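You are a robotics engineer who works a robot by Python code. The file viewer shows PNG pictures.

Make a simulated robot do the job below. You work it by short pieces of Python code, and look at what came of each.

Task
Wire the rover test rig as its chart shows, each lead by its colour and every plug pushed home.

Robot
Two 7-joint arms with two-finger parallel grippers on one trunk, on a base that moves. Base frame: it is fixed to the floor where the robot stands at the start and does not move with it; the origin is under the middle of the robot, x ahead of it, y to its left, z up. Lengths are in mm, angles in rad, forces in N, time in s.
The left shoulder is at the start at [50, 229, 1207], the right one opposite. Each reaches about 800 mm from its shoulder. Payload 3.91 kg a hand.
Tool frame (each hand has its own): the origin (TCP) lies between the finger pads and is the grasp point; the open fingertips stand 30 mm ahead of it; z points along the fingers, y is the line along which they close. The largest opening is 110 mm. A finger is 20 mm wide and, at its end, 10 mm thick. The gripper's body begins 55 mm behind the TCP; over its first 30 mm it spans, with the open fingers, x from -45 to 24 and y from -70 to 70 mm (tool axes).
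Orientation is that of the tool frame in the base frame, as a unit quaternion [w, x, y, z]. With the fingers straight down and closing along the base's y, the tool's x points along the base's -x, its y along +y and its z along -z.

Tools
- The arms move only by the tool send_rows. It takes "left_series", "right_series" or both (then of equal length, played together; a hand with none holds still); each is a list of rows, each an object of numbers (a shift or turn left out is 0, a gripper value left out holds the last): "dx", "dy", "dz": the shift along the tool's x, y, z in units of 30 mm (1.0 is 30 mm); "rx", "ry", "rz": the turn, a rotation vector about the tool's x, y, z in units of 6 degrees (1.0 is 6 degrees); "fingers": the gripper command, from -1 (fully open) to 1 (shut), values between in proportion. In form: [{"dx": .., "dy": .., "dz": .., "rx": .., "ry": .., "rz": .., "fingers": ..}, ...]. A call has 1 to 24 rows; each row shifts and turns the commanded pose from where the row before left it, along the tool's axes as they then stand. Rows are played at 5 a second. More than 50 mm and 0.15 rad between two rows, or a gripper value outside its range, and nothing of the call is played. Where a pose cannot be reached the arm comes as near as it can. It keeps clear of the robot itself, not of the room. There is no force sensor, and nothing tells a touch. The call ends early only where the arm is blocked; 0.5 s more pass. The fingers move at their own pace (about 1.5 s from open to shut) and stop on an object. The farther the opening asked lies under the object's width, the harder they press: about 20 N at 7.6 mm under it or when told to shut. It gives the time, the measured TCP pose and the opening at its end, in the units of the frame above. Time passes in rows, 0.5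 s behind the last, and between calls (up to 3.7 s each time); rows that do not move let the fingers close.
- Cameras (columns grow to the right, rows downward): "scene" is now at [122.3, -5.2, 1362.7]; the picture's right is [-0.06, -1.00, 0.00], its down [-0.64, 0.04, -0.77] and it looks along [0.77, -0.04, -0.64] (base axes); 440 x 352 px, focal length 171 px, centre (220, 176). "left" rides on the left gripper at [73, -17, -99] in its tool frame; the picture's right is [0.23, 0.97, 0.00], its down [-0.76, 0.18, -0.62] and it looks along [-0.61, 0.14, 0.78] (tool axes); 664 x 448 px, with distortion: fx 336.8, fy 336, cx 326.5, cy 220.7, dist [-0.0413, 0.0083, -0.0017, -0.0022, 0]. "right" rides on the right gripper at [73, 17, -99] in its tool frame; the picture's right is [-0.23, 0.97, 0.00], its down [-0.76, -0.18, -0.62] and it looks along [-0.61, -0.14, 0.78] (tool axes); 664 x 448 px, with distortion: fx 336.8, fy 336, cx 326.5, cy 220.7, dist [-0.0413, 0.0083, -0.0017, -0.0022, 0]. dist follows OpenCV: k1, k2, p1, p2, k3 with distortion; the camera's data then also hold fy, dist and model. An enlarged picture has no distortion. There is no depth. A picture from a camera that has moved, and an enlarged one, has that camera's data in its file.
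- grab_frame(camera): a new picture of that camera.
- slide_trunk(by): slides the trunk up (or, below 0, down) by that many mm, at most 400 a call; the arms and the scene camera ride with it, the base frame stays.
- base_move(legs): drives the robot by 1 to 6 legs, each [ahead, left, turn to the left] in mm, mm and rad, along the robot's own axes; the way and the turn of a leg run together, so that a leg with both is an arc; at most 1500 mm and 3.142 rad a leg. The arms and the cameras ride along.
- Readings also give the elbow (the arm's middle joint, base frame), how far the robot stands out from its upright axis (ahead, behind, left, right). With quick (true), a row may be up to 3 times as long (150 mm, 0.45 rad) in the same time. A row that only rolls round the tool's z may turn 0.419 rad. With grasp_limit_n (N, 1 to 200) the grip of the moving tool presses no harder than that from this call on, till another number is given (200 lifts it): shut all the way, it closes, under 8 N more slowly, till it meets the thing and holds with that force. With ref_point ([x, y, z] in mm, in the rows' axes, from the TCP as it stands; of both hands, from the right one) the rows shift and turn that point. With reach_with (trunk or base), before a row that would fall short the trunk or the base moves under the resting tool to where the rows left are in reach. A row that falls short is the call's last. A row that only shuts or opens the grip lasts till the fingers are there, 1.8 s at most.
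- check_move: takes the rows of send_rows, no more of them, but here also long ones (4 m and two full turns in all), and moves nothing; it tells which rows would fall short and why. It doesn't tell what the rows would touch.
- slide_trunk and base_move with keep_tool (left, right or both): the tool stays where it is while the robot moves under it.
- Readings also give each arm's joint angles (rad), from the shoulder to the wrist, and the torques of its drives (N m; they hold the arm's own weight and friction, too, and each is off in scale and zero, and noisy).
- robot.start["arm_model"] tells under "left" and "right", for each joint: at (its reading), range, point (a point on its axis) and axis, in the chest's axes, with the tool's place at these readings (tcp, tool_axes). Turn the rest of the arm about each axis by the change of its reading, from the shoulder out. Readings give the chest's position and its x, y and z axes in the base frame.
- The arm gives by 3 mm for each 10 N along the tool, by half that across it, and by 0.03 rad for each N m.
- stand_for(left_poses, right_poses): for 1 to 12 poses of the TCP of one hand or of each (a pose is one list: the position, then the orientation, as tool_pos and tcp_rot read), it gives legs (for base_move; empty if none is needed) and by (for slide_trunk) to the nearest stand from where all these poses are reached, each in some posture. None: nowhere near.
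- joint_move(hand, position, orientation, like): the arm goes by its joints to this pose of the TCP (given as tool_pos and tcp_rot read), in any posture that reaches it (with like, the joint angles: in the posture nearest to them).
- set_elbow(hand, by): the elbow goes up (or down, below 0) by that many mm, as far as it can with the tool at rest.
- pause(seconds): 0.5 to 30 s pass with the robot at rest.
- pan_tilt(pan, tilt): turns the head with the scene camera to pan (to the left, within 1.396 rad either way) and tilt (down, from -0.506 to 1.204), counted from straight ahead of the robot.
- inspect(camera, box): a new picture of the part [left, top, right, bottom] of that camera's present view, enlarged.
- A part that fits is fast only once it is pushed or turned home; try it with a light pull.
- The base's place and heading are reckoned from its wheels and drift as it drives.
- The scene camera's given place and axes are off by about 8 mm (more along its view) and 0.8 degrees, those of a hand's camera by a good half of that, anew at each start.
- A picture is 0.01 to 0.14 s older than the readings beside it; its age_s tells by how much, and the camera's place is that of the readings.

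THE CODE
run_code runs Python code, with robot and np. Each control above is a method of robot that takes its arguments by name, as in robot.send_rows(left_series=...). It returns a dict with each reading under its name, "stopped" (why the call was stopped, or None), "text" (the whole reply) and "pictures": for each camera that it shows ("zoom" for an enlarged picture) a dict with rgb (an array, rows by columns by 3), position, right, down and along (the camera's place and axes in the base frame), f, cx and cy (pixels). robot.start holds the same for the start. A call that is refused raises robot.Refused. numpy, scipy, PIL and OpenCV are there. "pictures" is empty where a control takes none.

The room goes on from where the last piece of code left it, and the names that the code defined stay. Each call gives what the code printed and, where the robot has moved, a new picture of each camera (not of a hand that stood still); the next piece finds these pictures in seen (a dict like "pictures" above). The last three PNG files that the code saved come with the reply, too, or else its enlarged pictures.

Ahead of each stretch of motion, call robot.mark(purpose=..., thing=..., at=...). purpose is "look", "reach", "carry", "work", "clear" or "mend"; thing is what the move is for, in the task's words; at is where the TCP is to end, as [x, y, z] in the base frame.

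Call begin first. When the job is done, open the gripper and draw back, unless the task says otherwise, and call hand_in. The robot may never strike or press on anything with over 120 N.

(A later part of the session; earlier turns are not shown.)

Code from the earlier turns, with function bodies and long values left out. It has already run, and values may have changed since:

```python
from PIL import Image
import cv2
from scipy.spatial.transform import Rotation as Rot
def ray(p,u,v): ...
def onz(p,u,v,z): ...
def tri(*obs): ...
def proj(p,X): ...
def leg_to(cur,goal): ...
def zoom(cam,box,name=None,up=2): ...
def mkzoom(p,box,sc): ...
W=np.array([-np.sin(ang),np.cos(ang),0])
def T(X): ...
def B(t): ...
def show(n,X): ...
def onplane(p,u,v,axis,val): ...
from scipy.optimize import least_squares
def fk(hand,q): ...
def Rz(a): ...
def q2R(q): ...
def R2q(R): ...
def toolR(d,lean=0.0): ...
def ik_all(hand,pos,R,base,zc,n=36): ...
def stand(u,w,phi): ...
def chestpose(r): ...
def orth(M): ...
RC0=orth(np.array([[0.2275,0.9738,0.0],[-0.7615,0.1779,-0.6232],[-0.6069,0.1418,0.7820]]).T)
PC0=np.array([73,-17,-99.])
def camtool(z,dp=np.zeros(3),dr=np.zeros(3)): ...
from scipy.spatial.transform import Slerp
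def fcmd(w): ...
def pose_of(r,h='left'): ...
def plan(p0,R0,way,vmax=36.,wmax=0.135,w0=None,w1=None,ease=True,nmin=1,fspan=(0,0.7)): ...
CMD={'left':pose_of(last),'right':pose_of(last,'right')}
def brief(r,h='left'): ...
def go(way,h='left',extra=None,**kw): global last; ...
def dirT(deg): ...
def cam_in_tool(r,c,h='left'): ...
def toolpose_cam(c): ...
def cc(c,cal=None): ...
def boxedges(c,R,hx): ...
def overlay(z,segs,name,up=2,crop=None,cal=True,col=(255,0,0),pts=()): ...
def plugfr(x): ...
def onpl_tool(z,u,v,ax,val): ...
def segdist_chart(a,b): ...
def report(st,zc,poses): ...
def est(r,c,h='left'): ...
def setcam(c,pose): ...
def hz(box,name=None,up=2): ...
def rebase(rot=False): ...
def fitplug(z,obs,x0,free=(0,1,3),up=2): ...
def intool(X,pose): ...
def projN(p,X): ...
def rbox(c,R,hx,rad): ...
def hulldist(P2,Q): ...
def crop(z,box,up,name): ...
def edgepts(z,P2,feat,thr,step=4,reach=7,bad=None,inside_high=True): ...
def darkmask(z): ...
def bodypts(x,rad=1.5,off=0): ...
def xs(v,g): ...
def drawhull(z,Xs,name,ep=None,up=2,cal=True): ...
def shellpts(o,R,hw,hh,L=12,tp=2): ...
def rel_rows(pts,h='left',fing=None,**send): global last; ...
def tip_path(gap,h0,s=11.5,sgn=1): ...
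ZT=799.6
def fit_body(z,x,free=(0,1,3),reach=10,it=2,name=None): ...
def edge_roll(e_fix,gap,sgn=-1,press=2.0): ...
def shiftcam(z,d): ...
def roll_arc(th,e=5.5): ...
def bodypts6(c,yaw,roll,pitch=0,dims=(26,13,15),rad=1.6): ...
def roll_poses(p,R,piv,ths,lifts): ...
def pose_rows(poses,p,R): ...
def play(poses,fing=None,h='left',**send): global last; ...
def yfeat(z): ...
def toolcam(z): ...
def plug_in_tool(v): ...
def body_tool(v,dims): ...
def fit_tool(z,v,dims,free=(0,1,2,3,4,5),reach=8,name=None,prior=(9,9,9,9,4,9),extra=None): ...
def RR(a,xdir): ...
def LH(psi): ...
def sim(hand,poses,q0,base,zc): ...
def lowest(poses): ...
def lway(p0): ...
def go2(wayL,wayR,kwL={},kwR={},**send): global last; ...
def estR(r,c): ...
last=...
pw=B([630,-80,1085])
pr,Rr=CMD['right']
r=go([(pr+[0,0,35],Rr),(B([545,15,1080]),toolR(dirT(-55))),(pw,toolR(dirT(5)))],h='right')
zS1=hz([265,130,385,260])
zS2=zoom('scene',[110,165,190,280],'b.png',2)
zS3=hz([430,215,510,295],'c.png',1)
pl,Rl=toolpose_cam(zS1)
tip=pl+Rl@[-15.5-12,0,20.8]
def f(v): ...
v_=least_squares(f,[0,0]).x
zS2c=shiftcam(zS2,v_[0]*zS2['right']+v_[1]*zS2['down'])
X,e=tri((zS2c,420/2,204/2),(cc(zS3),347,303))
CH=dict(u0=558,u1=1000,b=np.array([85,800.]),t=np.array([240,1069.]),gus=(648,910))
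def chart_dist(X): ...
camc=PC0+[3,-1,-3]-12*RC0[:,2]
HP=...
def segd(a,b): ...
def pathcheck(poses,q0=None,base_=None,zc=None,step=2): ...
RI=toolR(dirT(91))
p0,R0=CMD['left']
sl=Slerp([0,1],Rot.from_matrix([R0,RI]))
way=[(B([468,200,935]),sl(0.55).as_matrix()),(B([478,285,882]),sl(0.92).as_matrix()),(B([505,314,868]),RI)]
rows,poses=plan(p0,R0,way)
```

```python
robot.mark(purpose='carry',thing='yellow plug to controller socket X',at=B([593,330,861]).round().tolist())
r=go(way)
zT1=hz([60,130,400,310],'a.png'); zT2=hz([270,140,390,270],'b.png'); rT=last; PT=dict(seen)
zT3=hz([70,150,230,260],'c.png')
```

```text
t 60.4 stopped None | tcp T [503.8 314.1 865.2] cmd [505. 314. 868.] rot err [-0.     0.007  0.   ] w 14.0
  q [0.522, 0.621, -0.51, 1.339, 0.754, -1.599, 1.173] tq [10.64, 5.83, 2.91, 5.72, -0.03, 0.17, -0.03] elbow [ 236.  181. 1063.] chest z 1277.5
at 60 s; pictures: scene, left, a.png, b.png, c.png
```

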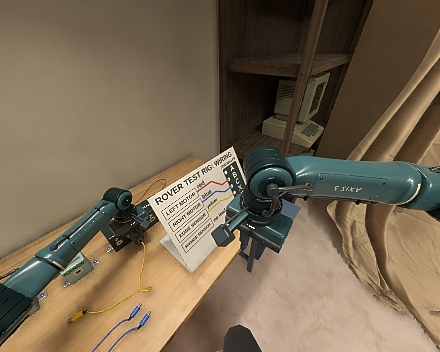

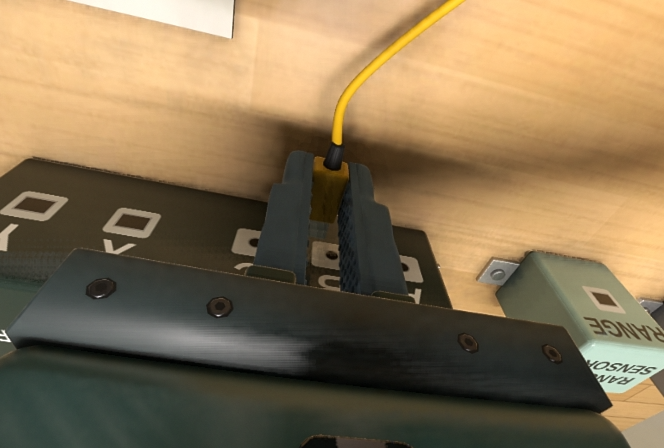

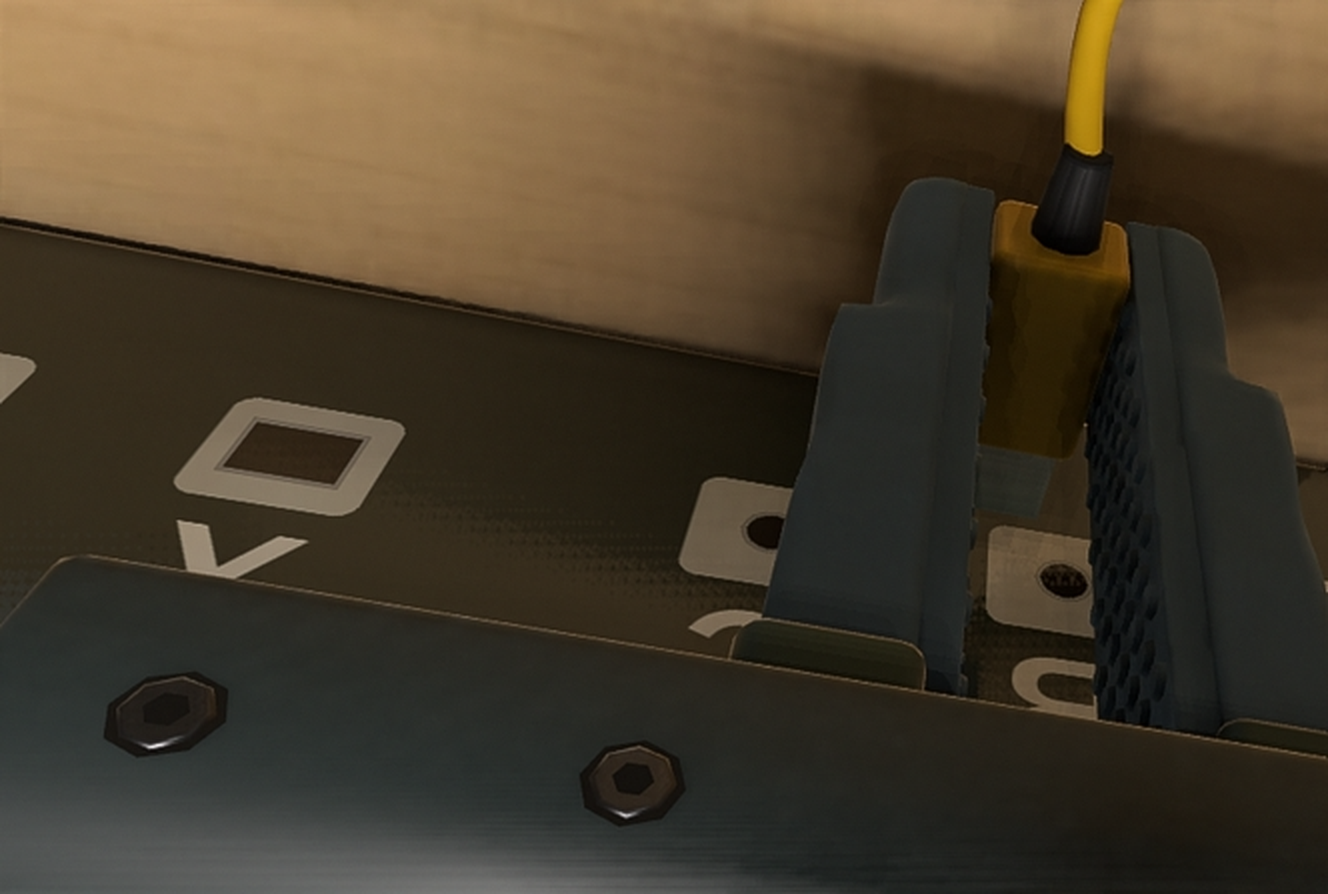

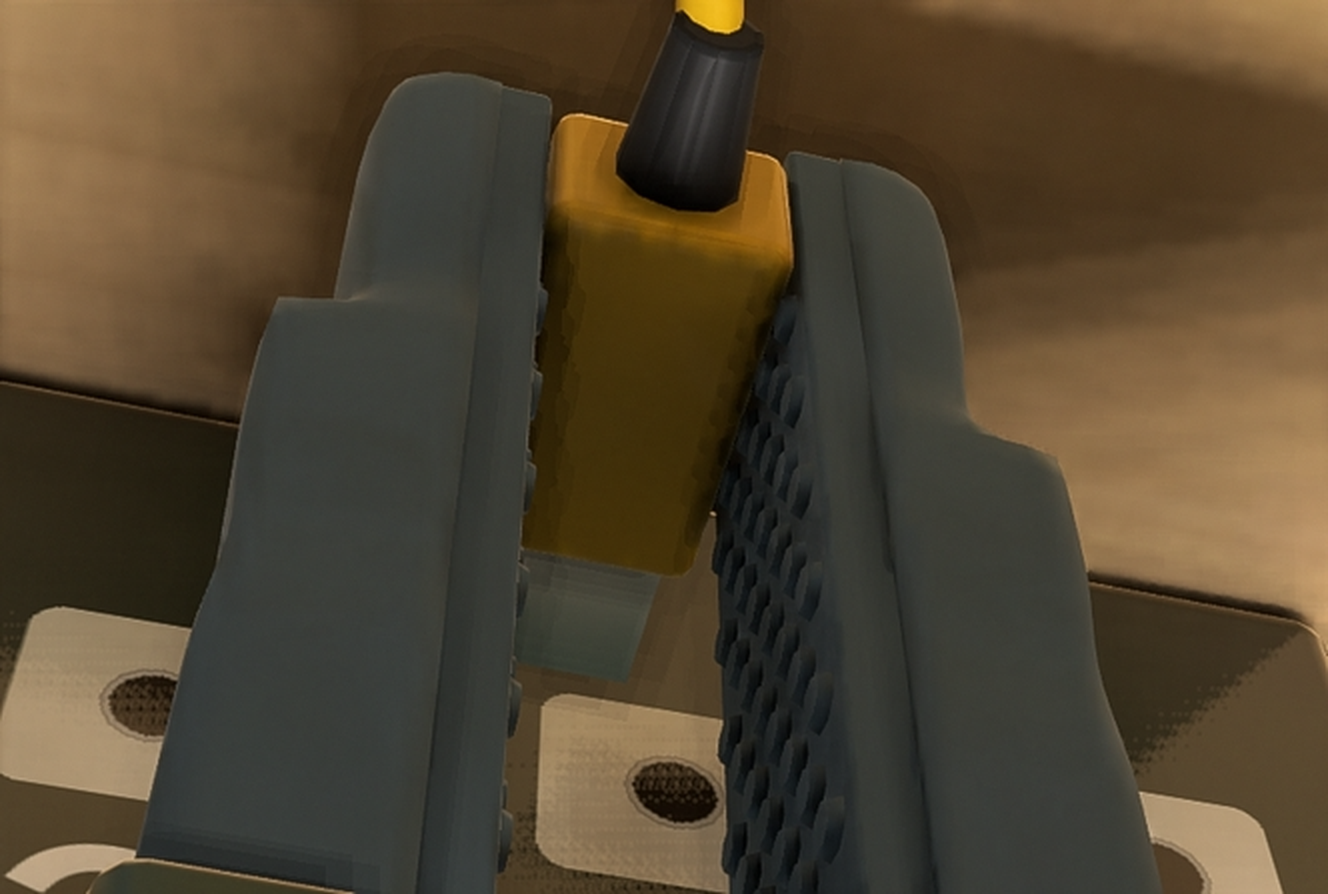

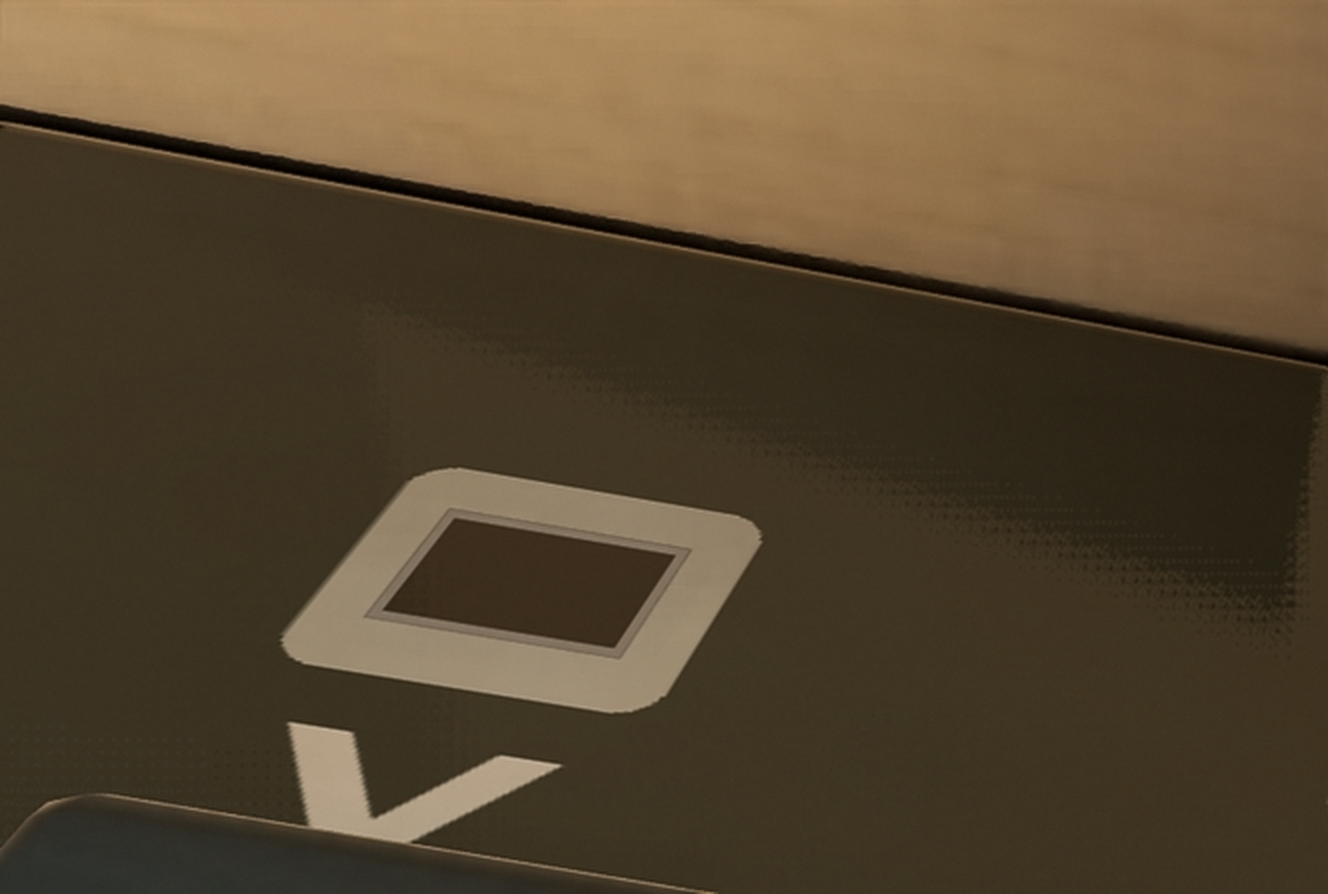

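```python
e1=T(onz(cc(zT3),0,123/2,ZT)); e2=T(onz(cc(zT3),1327/2,368/2,ZT)); e3=T(onz(cc(zT2),1290/2,620/2,ZT)); print(e1.round(1),e2.round(1),e3.round(1))
fa=np.degrees(np.arctan2(e1[1]-e3[1],e1[0]-e3[0])); print('face angle',fa)
def onface(c,u,v,P0,ang):
    o,d=ray(c,u,v); n=dirT(ang+90); return o+d*((P0-o)@n)/(d@n)
Xc=[(454,517),(677,554),(615,648),(383,610)]
for off in (0,-1):
    Pf=B(e2)+off*W
    P=np.array([T(onface(cc(zT3),u/2,v/2,Pf,fa)) for u,v in Xc]); print(P.round(1).tolist(),P.mean(0).round(1))
    print('B',T(onface(cc(zT2),676/2,793/2,Pf,fa)).round(1),'C',T(onface(cc(zT2),152/2,707/2,Pf,fa)).round(1))
print(T(toolpose_cam(zT2)[0]).round(1))
vT=fit_tool(zT2,[-15.7,0,21,0,0,0],(26,15,13),free=(0,1,2),name='a.png')
zT4=zoom('scene',[115,205,165,245],'b.png',2)
```

```text
[642.9 363.8 799.6] [550.8 361.2 799.6] [428.7 357.8 799.6]
face angle 1.5977518524708663
[[598.2, 362.5, 832.2], [584.7, 362.2, 832.1], [584.7, 362.2, 841.4], [598.0, 362.5, 841.4]] [591.4 362.3 836.8]
B [489.2 359.5 837. ] C [530.2 360.6 837.1]
[[597.6, 361.5, 833.3], [584.2, 361.1, 833.2], [584.2, 361.1, 842.5], [597.4, 361.5, 842.5]] [590.9 361.3 837.8]
B [489.5 358.5 838. ] C [530.2 359.6 838.2]
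[504.6 314.  865. ]
in tool [-14.71  -0.22  20.95   0.     0.     0.  ] 95 res 0.95
at 60 s; pictures: a.png, b.png
```

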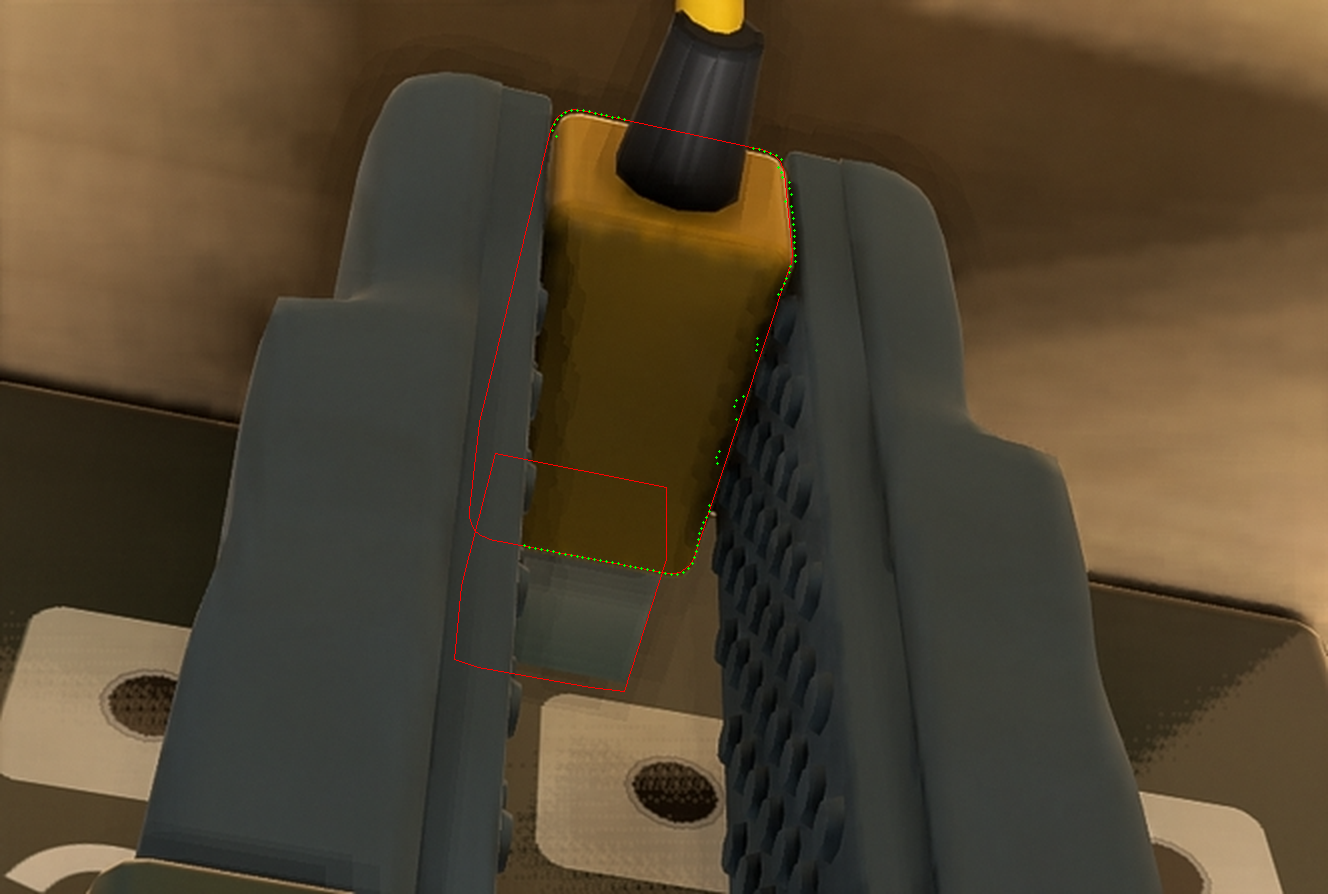

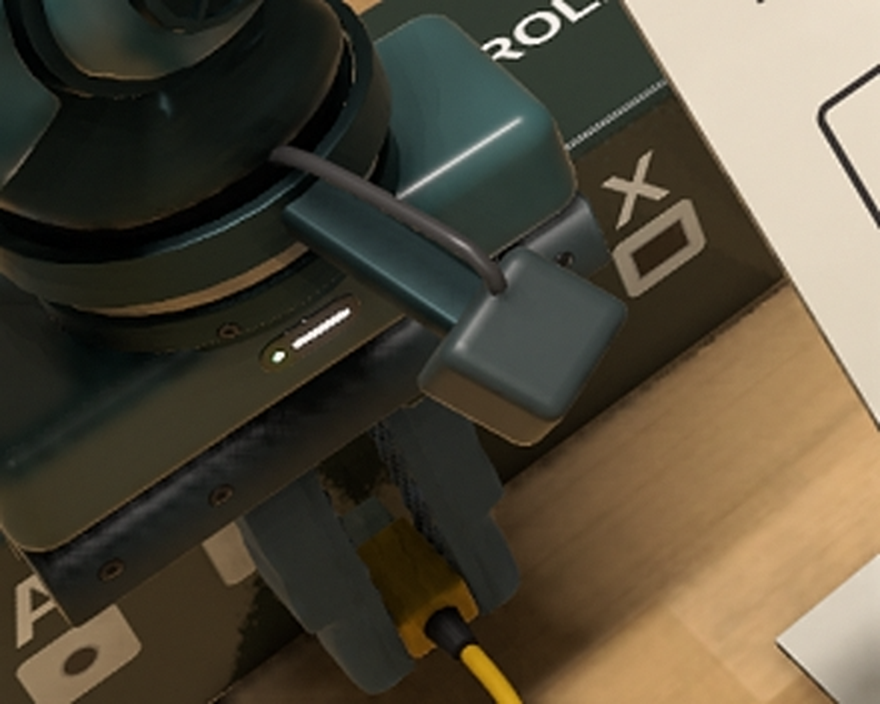

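```python
rebase(rot=True)
nX=dirT(91.6); RI=toolR(nX); X0=B([591.0,361.5,837.7])
pre=X0-34*nX+[0,0,21]
way=[(B([545,322,864]),RI),(pre,RI)]
rows,poses=plan(*CMD['left'],way,vmax=28); pathcheck(poses,step=1)
r=go(way,vmax=28)
zU1=hz([270,150,380,270],'a.png'); rU=last; PU=dict(seen)
zU2=hz([100,140,560,330],'b.png'); print(T(toolpose_cam(zU1)[0]).round(1))
zoom('scene',[130,195,180,235],'c.png',2);
```

```text
0 [515. 316. 865.] hand 26 low 35 wrist 88 fore 88 upper 314 elb [ 248.  182. 1063.] [ 0.6  0.6 -0.5  1.3  0.7 -1.6  1.2]
1 [537. 321. 864.] hand 24 low 35 wrist 85 fore 82 upper 291 elb [ 271.  182. 1066.] [ 0.6  0.5 -0.5  1.2  0.7 -1.6  1.2]
2 [559. 324. 863.] hand 25 low 33 wrist 86 fore 75 upper 268 elb [ 295.  181. 1071.] [ 0.7  0.5 -0.6  1.1  0.7 -1.6  1.1]
3 [581. 327. 860.] hand 21 low 31 wrist 89 fore 65 upper 244 elb [ 321.  178. 1079.] [ 0.8  0.4 -0.6  1.   0.7 -1.5  1.1]
4 [592. 328. 859.] hand 10 low 29 wrist 90 fore 59 upper 232 elb [ 334.  176. 1083.] [ 0.8  0.4 -0.6  0.9  0.7 -1.5  1.1]
t 61.8 stopped None | tcp T [590.4 329.  860.8] cmd [591.9 327.5 858.7] rot err [ 0.003 -0.     0.005] w 14.0
  q [0.778, 0.389, -0.588, 0.916, 0.66, -1.513, 1.108] tq [13.28, 3.31, 2.01, 5.61, 0.05, 0.1, -0.03] elbow [ 333.  172. 1081.] chest z 1277.5
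[590.7 327.9 859.5]
at 62 s; pictures: scene, left, a.png, b.png, c.png
```

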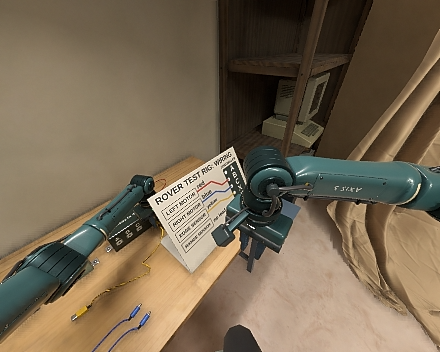

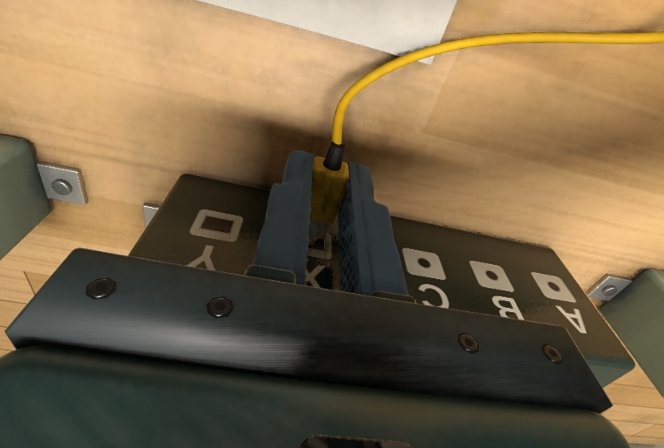

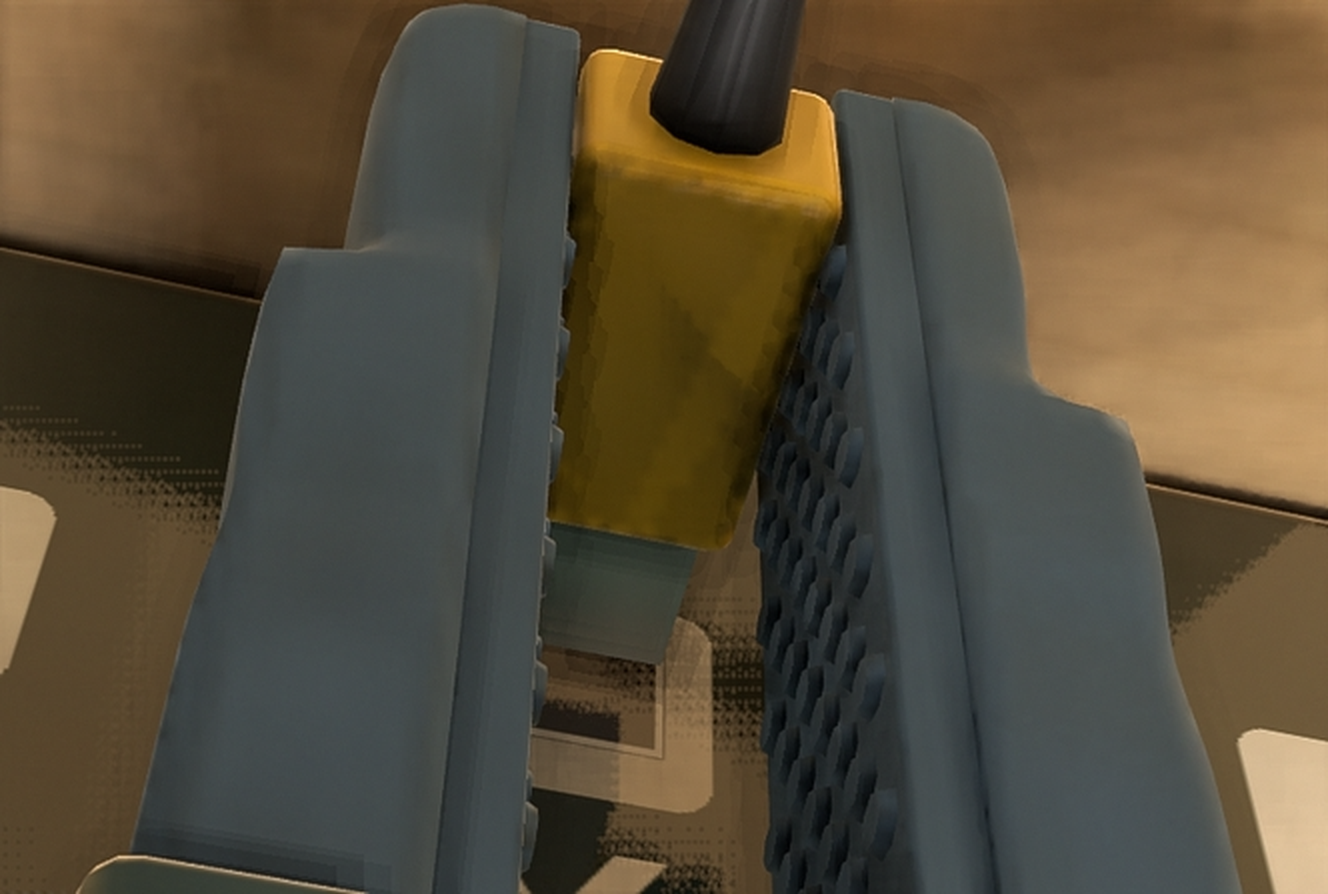

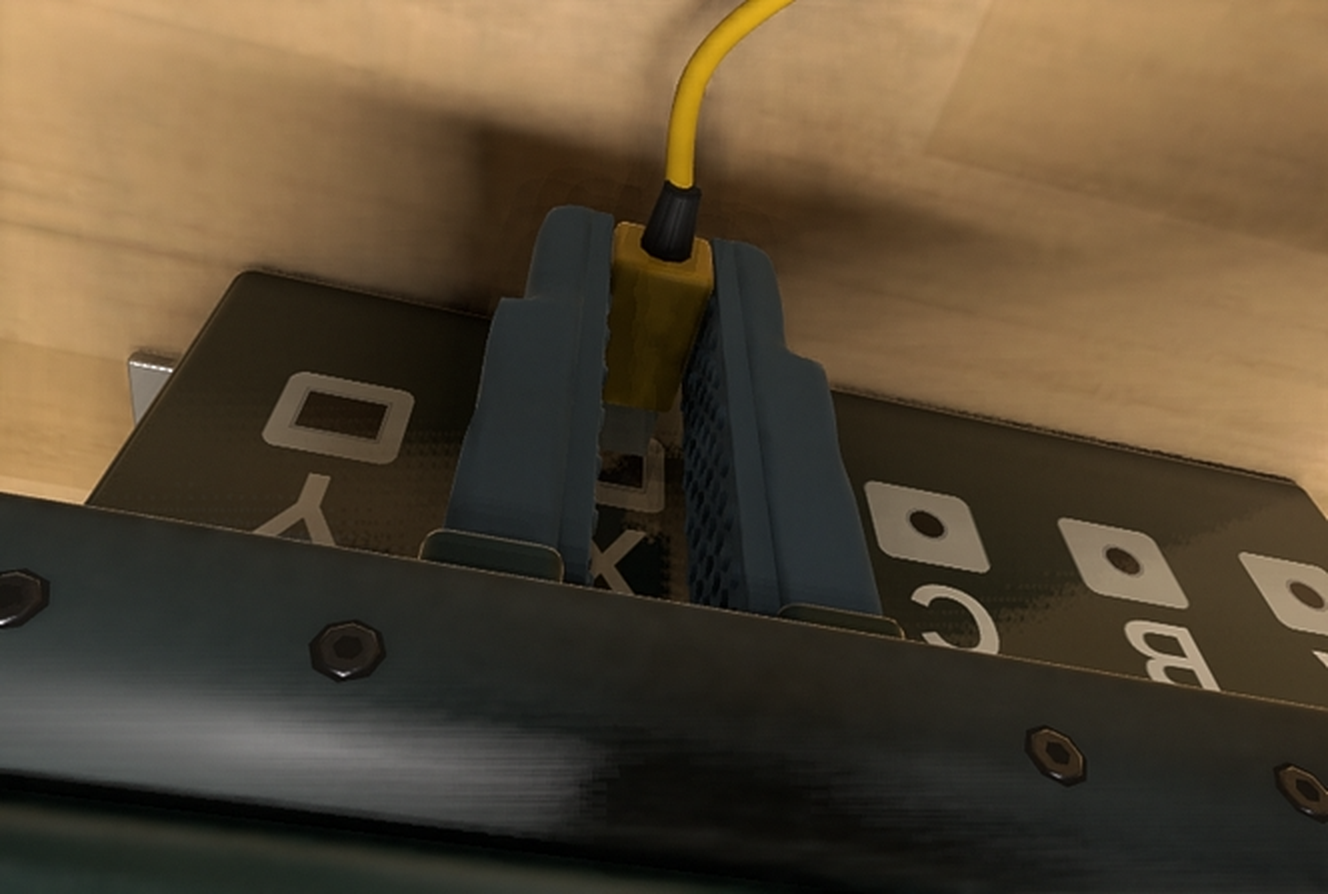

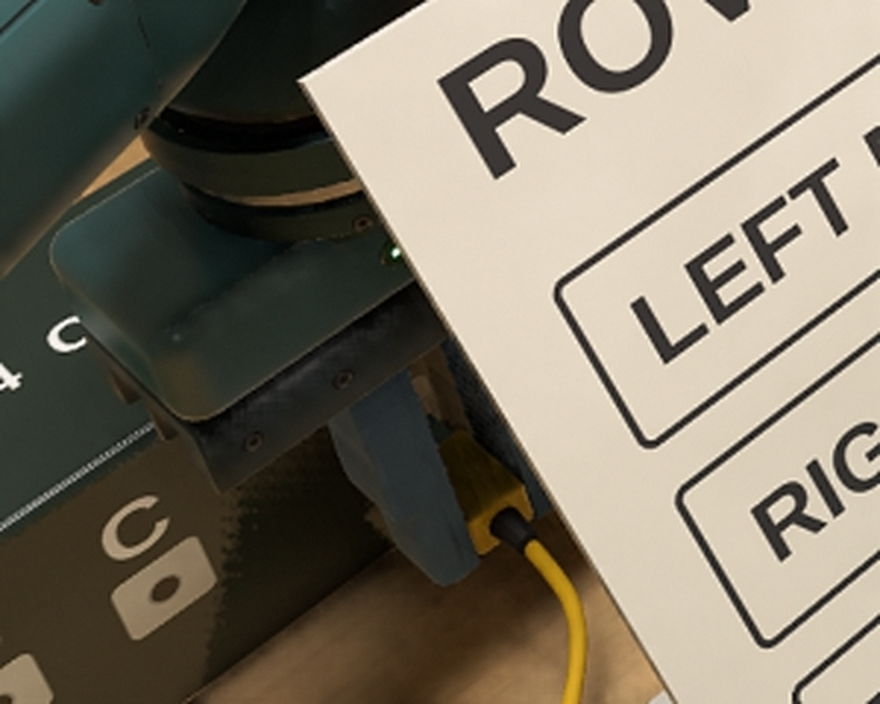

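```python
zU3=hz([390,225,530,310],None)
def blob(z,uv,rad=30):
    """centre of the dark hole near uv (ellipse fit)"""
    g=z['rgb'].astype(float).mean(2); u,v=int(uv[0]),int(uv[1]); x0,y0=max(0,u-rad),max(0,v-rad); sub=g[y0:v+rad,x0:u+rad]
    dark=np.median(g[v-2:v+3,u-2:u+3]); br=np.percentile(sub,80); m=(cv2.GaussianBlur(sub,(0,0),1)<(dark+br)/2).astype(np.uint8)
    n,lab=cv2.connectedComponents(m); mm=(lab==lab[v-y0,u-x0]).astype(np.uint8)
    c=max(cv2.findContours(mm,cv2.RETR_EXTERNAL,cv2.CHAIN_APPROX_NONE)[0],key=len); e=cv2.fitEllipse(c)
    return np.array(e[0])+[x0+.5,y0+.5],e[1]
bB=blob(zU3,proj(cc(zU3),B([489.4,358.8,837.8]))); bC=blob(zU3,proj(cc(zU3),B([530.2,359.8,837.8]))); print(bB,bC)
poseU=toolpose_cam(zU1)
for n,a,b in (('B',(zT2,338,396.5),(zU3,*bB[0])),('C',(zT2,76,353.5),(zU3,*bC[0])),('Xcorner',(zT3,615/2,648/2),(zU1,656/2,749/2))):
    X,e=tri((cc(a[0]),a[1],a[2]),(cc(b[0]),b[1],b[2])); print(n,T(X).round(1),e,'tool',intool(X,poseU).round(2))
e1=T(onz(cc(zU2),250/2,271/2,ZT)); e3=T(onz(cc(zU2),1290/2,482/2,ZT)); print(e1.round(1),e3.round(1),np.degrees(np.arctan2(e1[1]-e3[1],e1[0]-e3[0])))
print('face dir in tool',(poseU[1].T@nX).round(4))
for zz in (16.9,17.0):
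    print('shell corner',onpl_tool(zU1,660/2,664/2,2,zz).round(2),onpl_tool(zU1,698/2,548/2,2,zz).round(2))
for xx in (-32,-33,-34): print(xx,'X corner',onpl_tool(zU1,656/2,749/2,0,xx).round(2))
```

```text
(array([476.09474945, 257.90283966]), (31.317678451538086, 57.80276870727539)) (array([154.87163162, 197.81653595]), (35.02310562133789, 53.45241928100586))
B [489.8 357.5 839.1] [0.0, 0.0] tool [-32.6   99.94  20.45]
C [530.1 358.3 839.5] [0.1, 0.1] tool [-32.15  59.62  20.06]
Xcorner [583.1 358.8 844.8] [0.0, 0.0] tool [-31.08   6.67  14.78]
[662.1 364.9 799.6] [428.5 357.7 799.6] 1.7729265225299558
face dir in tool [-1.     -0.0032  0.003 ]
shell corner [-25.78   5.64  16.9 ] [-15.98   5.68  16.9 ]
shell corner [-25.87   5.66  17.  ] [-16.06   5.7   17.  ]
-32 X corner [-32.     6.88  15.73]
-33 X corner [-33.     7.11  16.81]
-34 X corner [-34.     7.33  17.89]
at 62 s; pictures: 137_zoom.png
```

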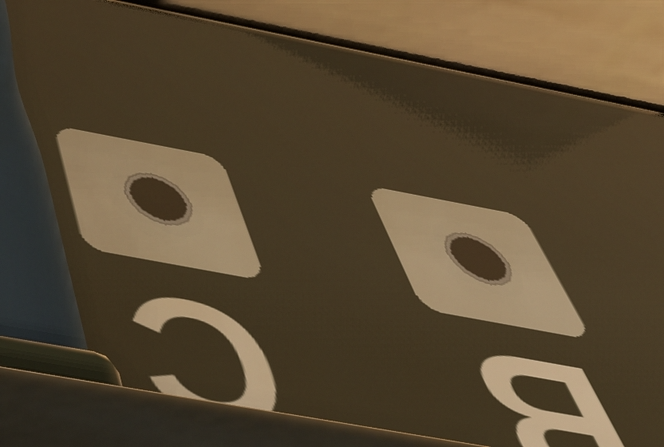

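```python
robot.mark(purpose='work',thing='yellow plug: push home in X',at=(CMD['left'][0]+CMD['left'][1]@[-18,0,-1]).round().tolist())
r=rel_rows([(-1,0.3,-1.2),(-3.5,0.3,-1.2),(-6,0.3,-1.2),(-9,0.3,-1.2)])
zV1=hz([270,150,380,270],'a.png'); print(T(toolpose_cam(zV1)[0]).round(1))
```

```text
t 63.1 stopped None | tcp T [590.2 334.2 861.3] cmd [591.4 336.5 859.9] rot err [-0.002 -0.001  0.002] w 14.1
  q [0.799, 0.387, -0.585, 0.878, 0.665, -1.508, 1.084] tq [15.7, 4.34, 2.49, 5.46, -0.25, 0.42, -0.13] elbow [ 336.  178. 1087.] chest z 1277.5
[590.3 334.2 861.4]
at 63 s; pictures: scene, left, a.png
```

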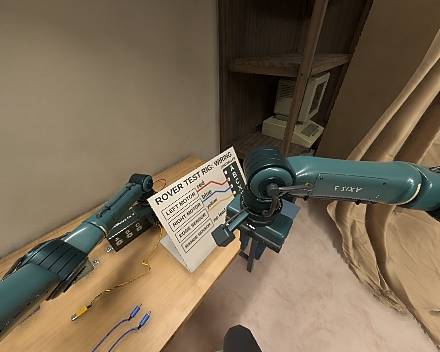

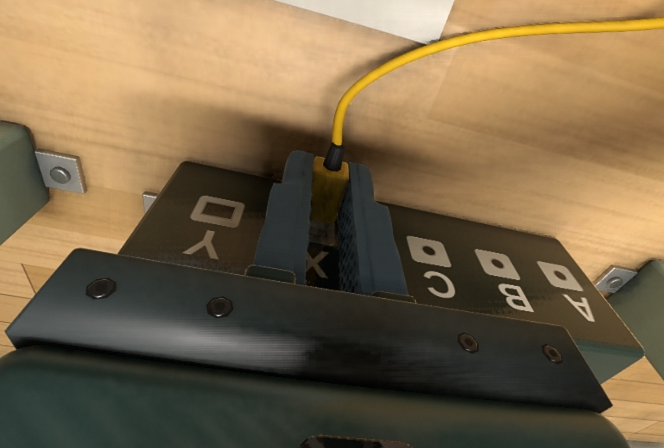

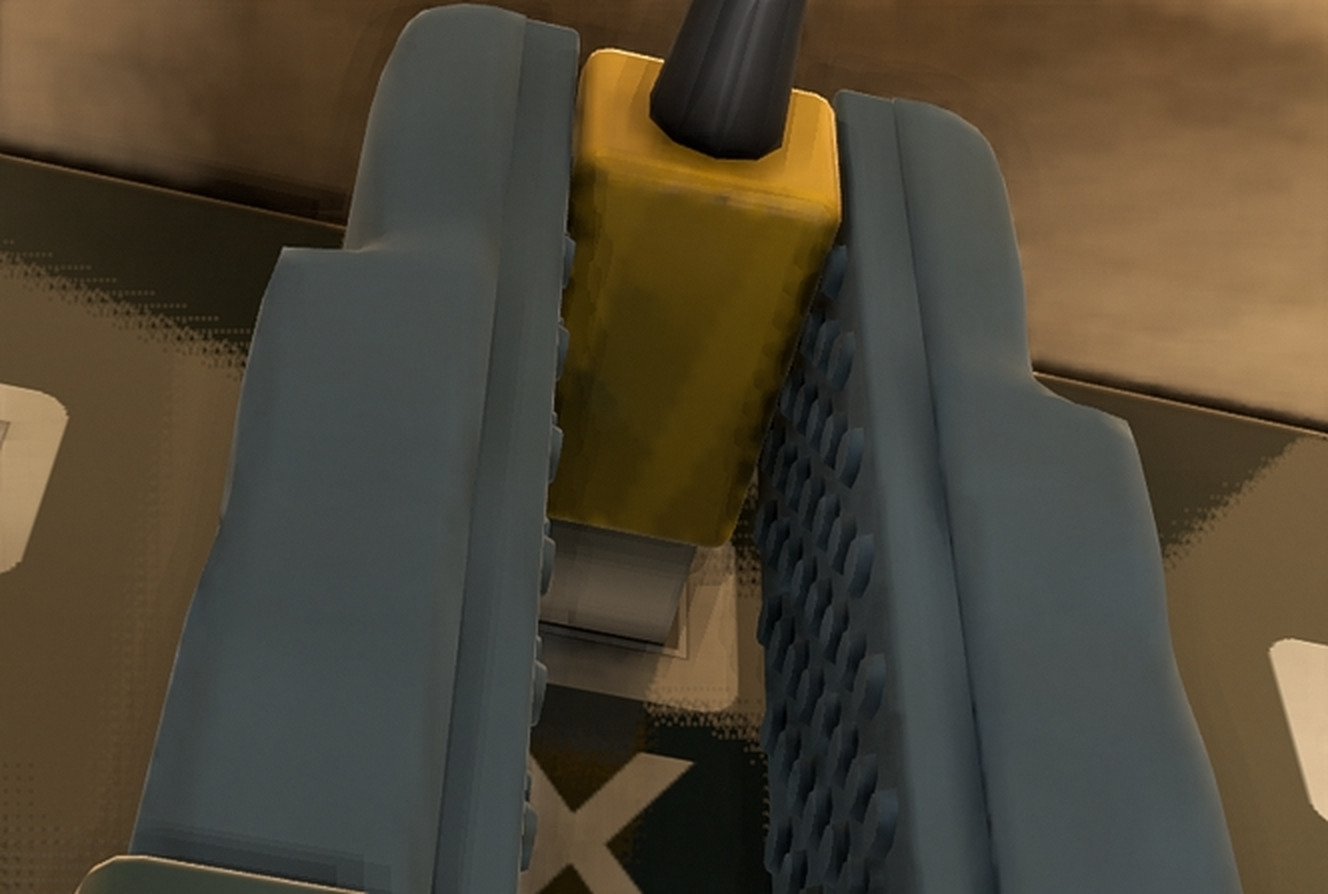

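```python
rV=last
poseV=toolpose_cam(zV1)
zV2=hz([395,215,535,300],None)
for n,Pw,a in (('B',B([489.8,357.5,839.1]),(zT2,338,396.5)),('C',B([530.1,358.3,839.5]),(zT2,76,353.5))):
    b=blob(zV2,proj(cc(zV2),Pw)); X,e=tri((cc(a[0]),a[1],a[2]),(cc(zV2),*b[0])); print(n,T(X).round(1),e,intool(X,poseV).round(2))
X,e=tri((cc(zT3),615/2,648/2),(cc(zV1),680/2,650/2)); print('Xc',T(X).round(1),e,intool(X,poseV).round(2))
for xx in (-24.5,-25.2,-26): print(xx,onpl_tool(zV1,680/2,650/2,0,xx).round(2),onpl_tool(zV1,668/2,644/2,0,xx).round(2))
vU=fit_tool(zU1,[-15.2,0,21,0,0,0],(26,15,13),free=(0,1,2,4),reach=5)
vV=fit_tool(zV1,[-15.2,0,21,0,0,0],(26,15,13),free=(0,1,2,4),reach=5)
z=hz([295,205,355,255]); a=np.clip(z['rgb'].astype(float)*1.8,0,255).astype(np.uint8); Image.fromarray(a).resize((1328,894),Image.BICUBIC).save('a.png')
zoom('scene',[140,205,170,229],'b.png',2);
```

```text
B [490.1 356.4 839.7] [0.4, 0.4] [-25.22  99.47  21.58]
C [530.2 357.2 840.2] [0.4, 0.4] [-24.8   59.43  21.15]
Xc [583.  358.3 844.9] [0.3, 0.3] [-24.31   6.58  16.43]
-24.5 [-24.5    6.64  17.11] [-24.5    5.85  17.47]
-25.2 [-25.2    6.81  17.93] [-25.2    6.01  18.29]
-26 [-26.     7.    18.87] [-26.     6.2   19.23]
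in tool [-14.9   -0.22  20.89   0.    -0.94   0.  ] 56 res 0.88
in tool [-15.31  -0.07  21.96   0.    -0.13   0.  ] 89 res 0.95
at 63 s; pictures: a.png, b.png
```

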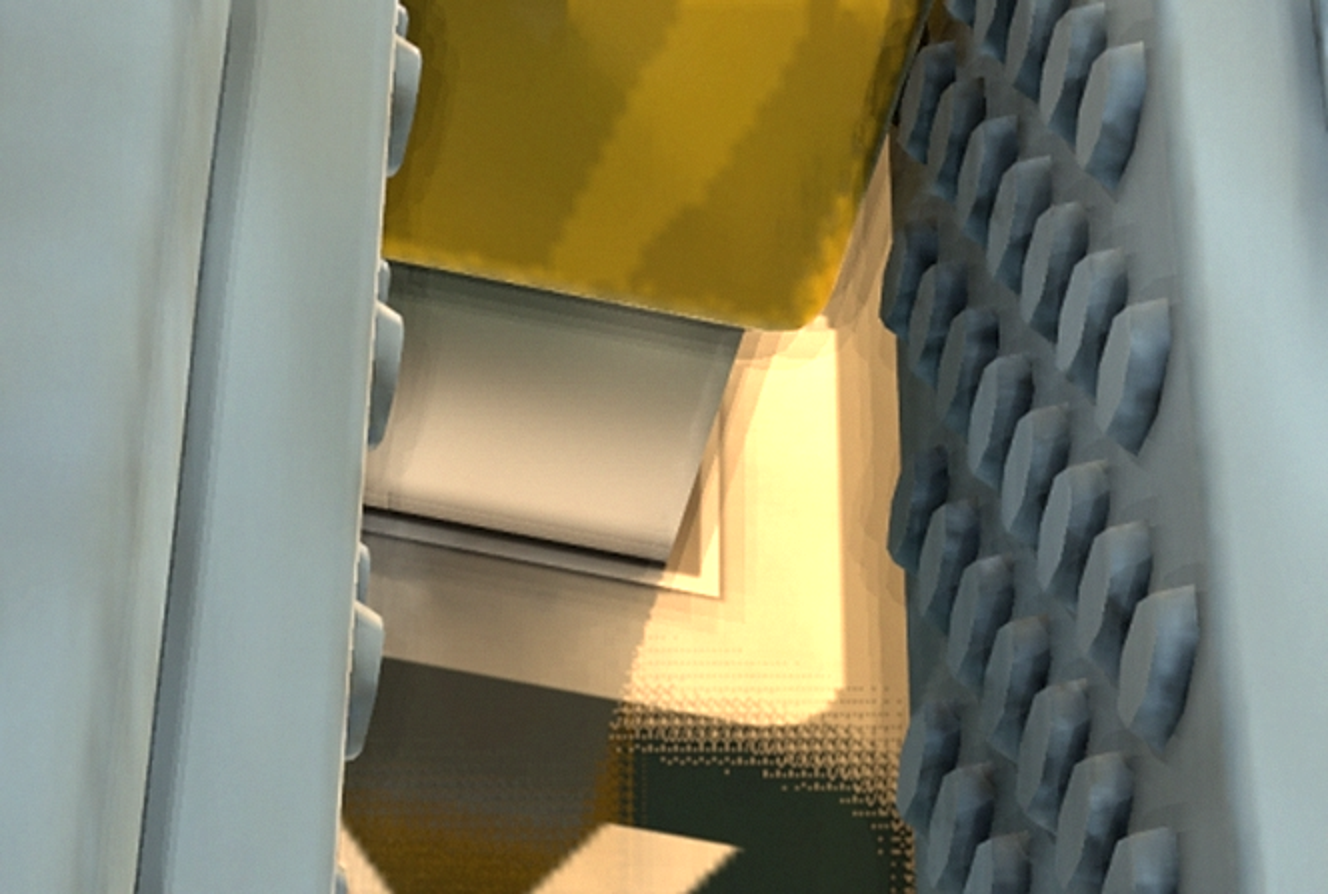

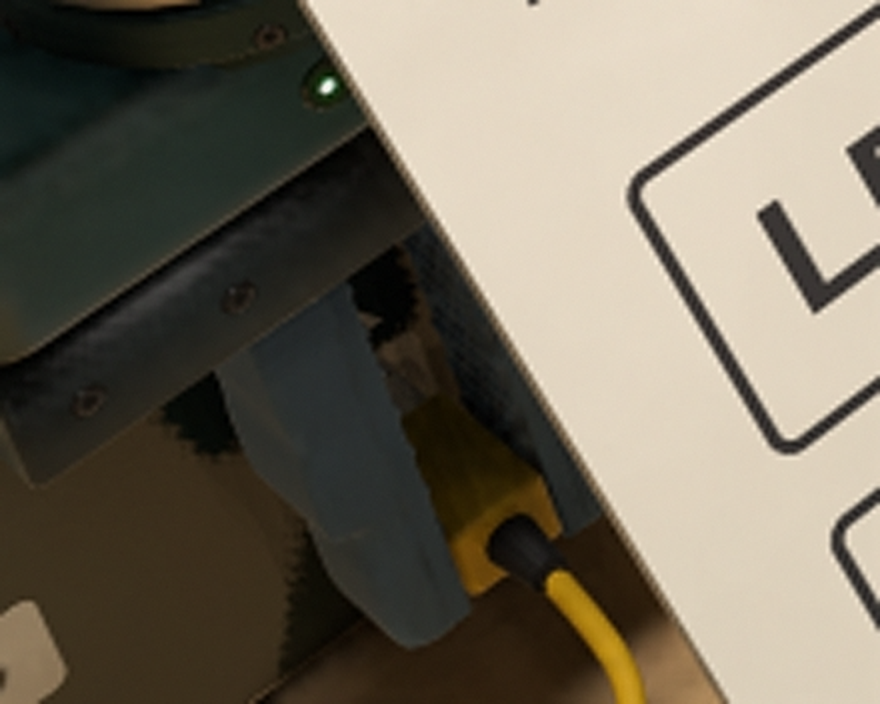

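```python
r=rel_rows([(-0.5,0,1.1),(-3,0,1.2),(-5.5,0,1.2),(-8,0,1.2),(-10,0,1.2)])
zW1=hz([270,150,380,270],'a.png'); print(T(toolpose_cam(zW1)[0]).round(1))
```

```text
t 64.4 stopped None | tcp T [589.7 341.5 860.4] cmd [591.1 346.5 858.7] rot err [-0.007  0.002  0.002] w 14.0
  q [0.822, 0.38, -0.581, 0.824, 0.67, -1.492, 1.054] tq [16.6, 7.0, 2.48, 4.5, -1.58, 1.78, -0.19] elbow [ 342.  179. 1091.] chest z 1277.8
[590.1 341.3 861.2]
at 64 s; pictures: scene, left, a.png
```

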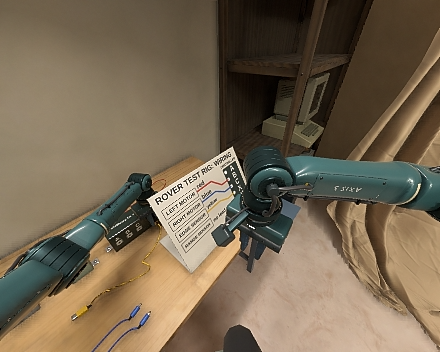

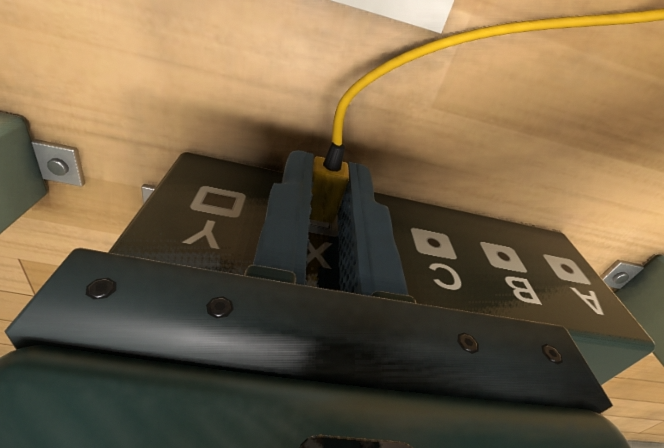

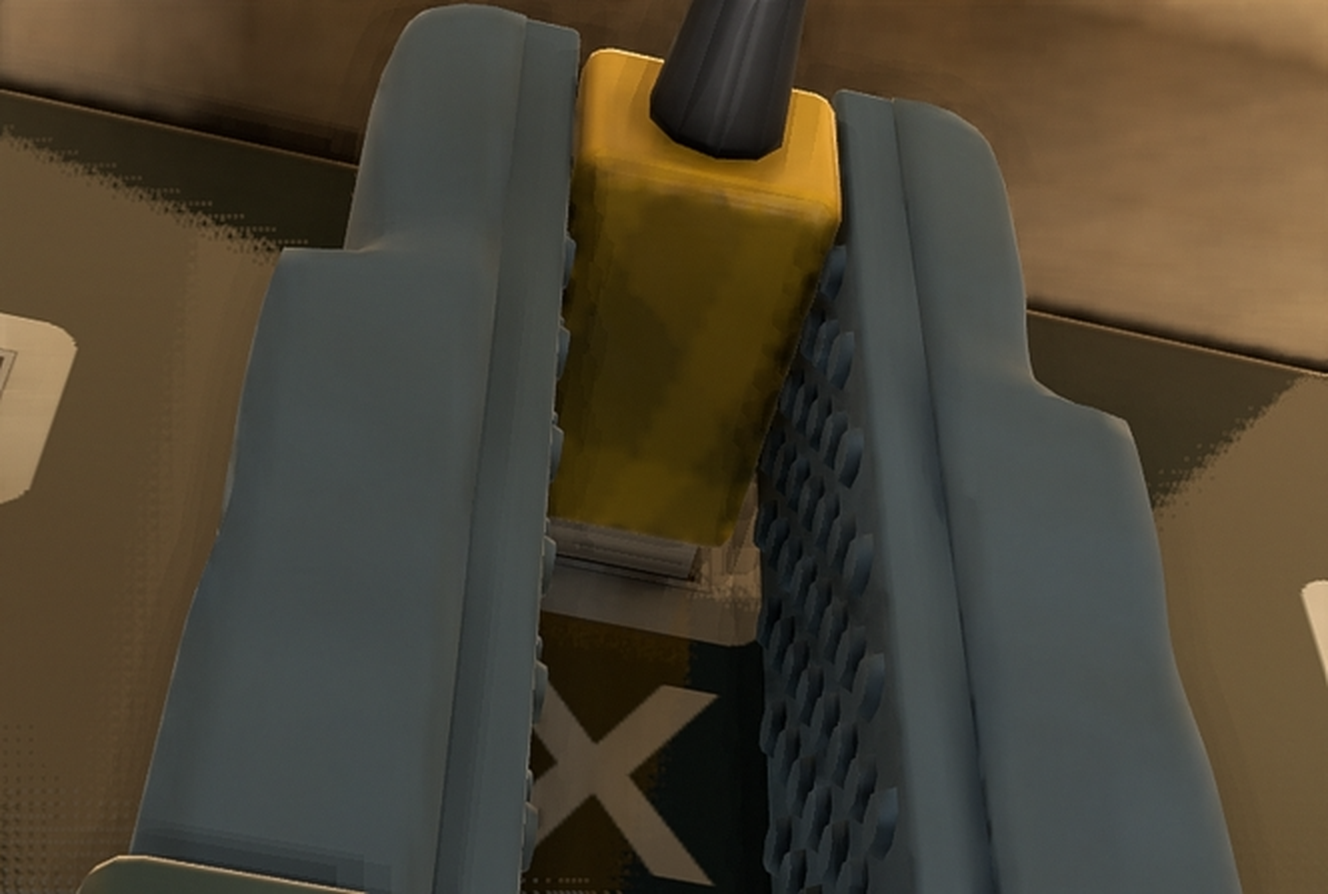

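```python
r=rel_rows([(-2,0,0.2),(-4,0,0.3),(-5.5,0,0.4)])
zX1=hz([270,150,380,270],'a.png'); print(T(toolpose_cam(zX1)[0]).round(1))
z=hz([295,200,355,250]); a=np.clip(z['rgb'].astype(float)*1.6,0,255).astype(np.uint8); Image.fromarray(a).resize((1328,894),Image.BICUBIC).save('b.png')
```

```text
t 65.3 stopped None | tcp T [590.6 345.7 861.3] cmd [591.  352.  858.3] rot err [-0.008  0.004  0.002] w 14.0
  q [0.838, 0.374, -0.581, 0.787, 0.672, -1.484, 1.035] tq [17.15, 7.79, 2.36, 4.46, -1.93, 2.24, -0.14] elbow [ 347.  177. 1095.] chest z 1277.7
[590.4 345.5 861.1]
at 65 s; pictures: scene, left, a.png, b.png
```

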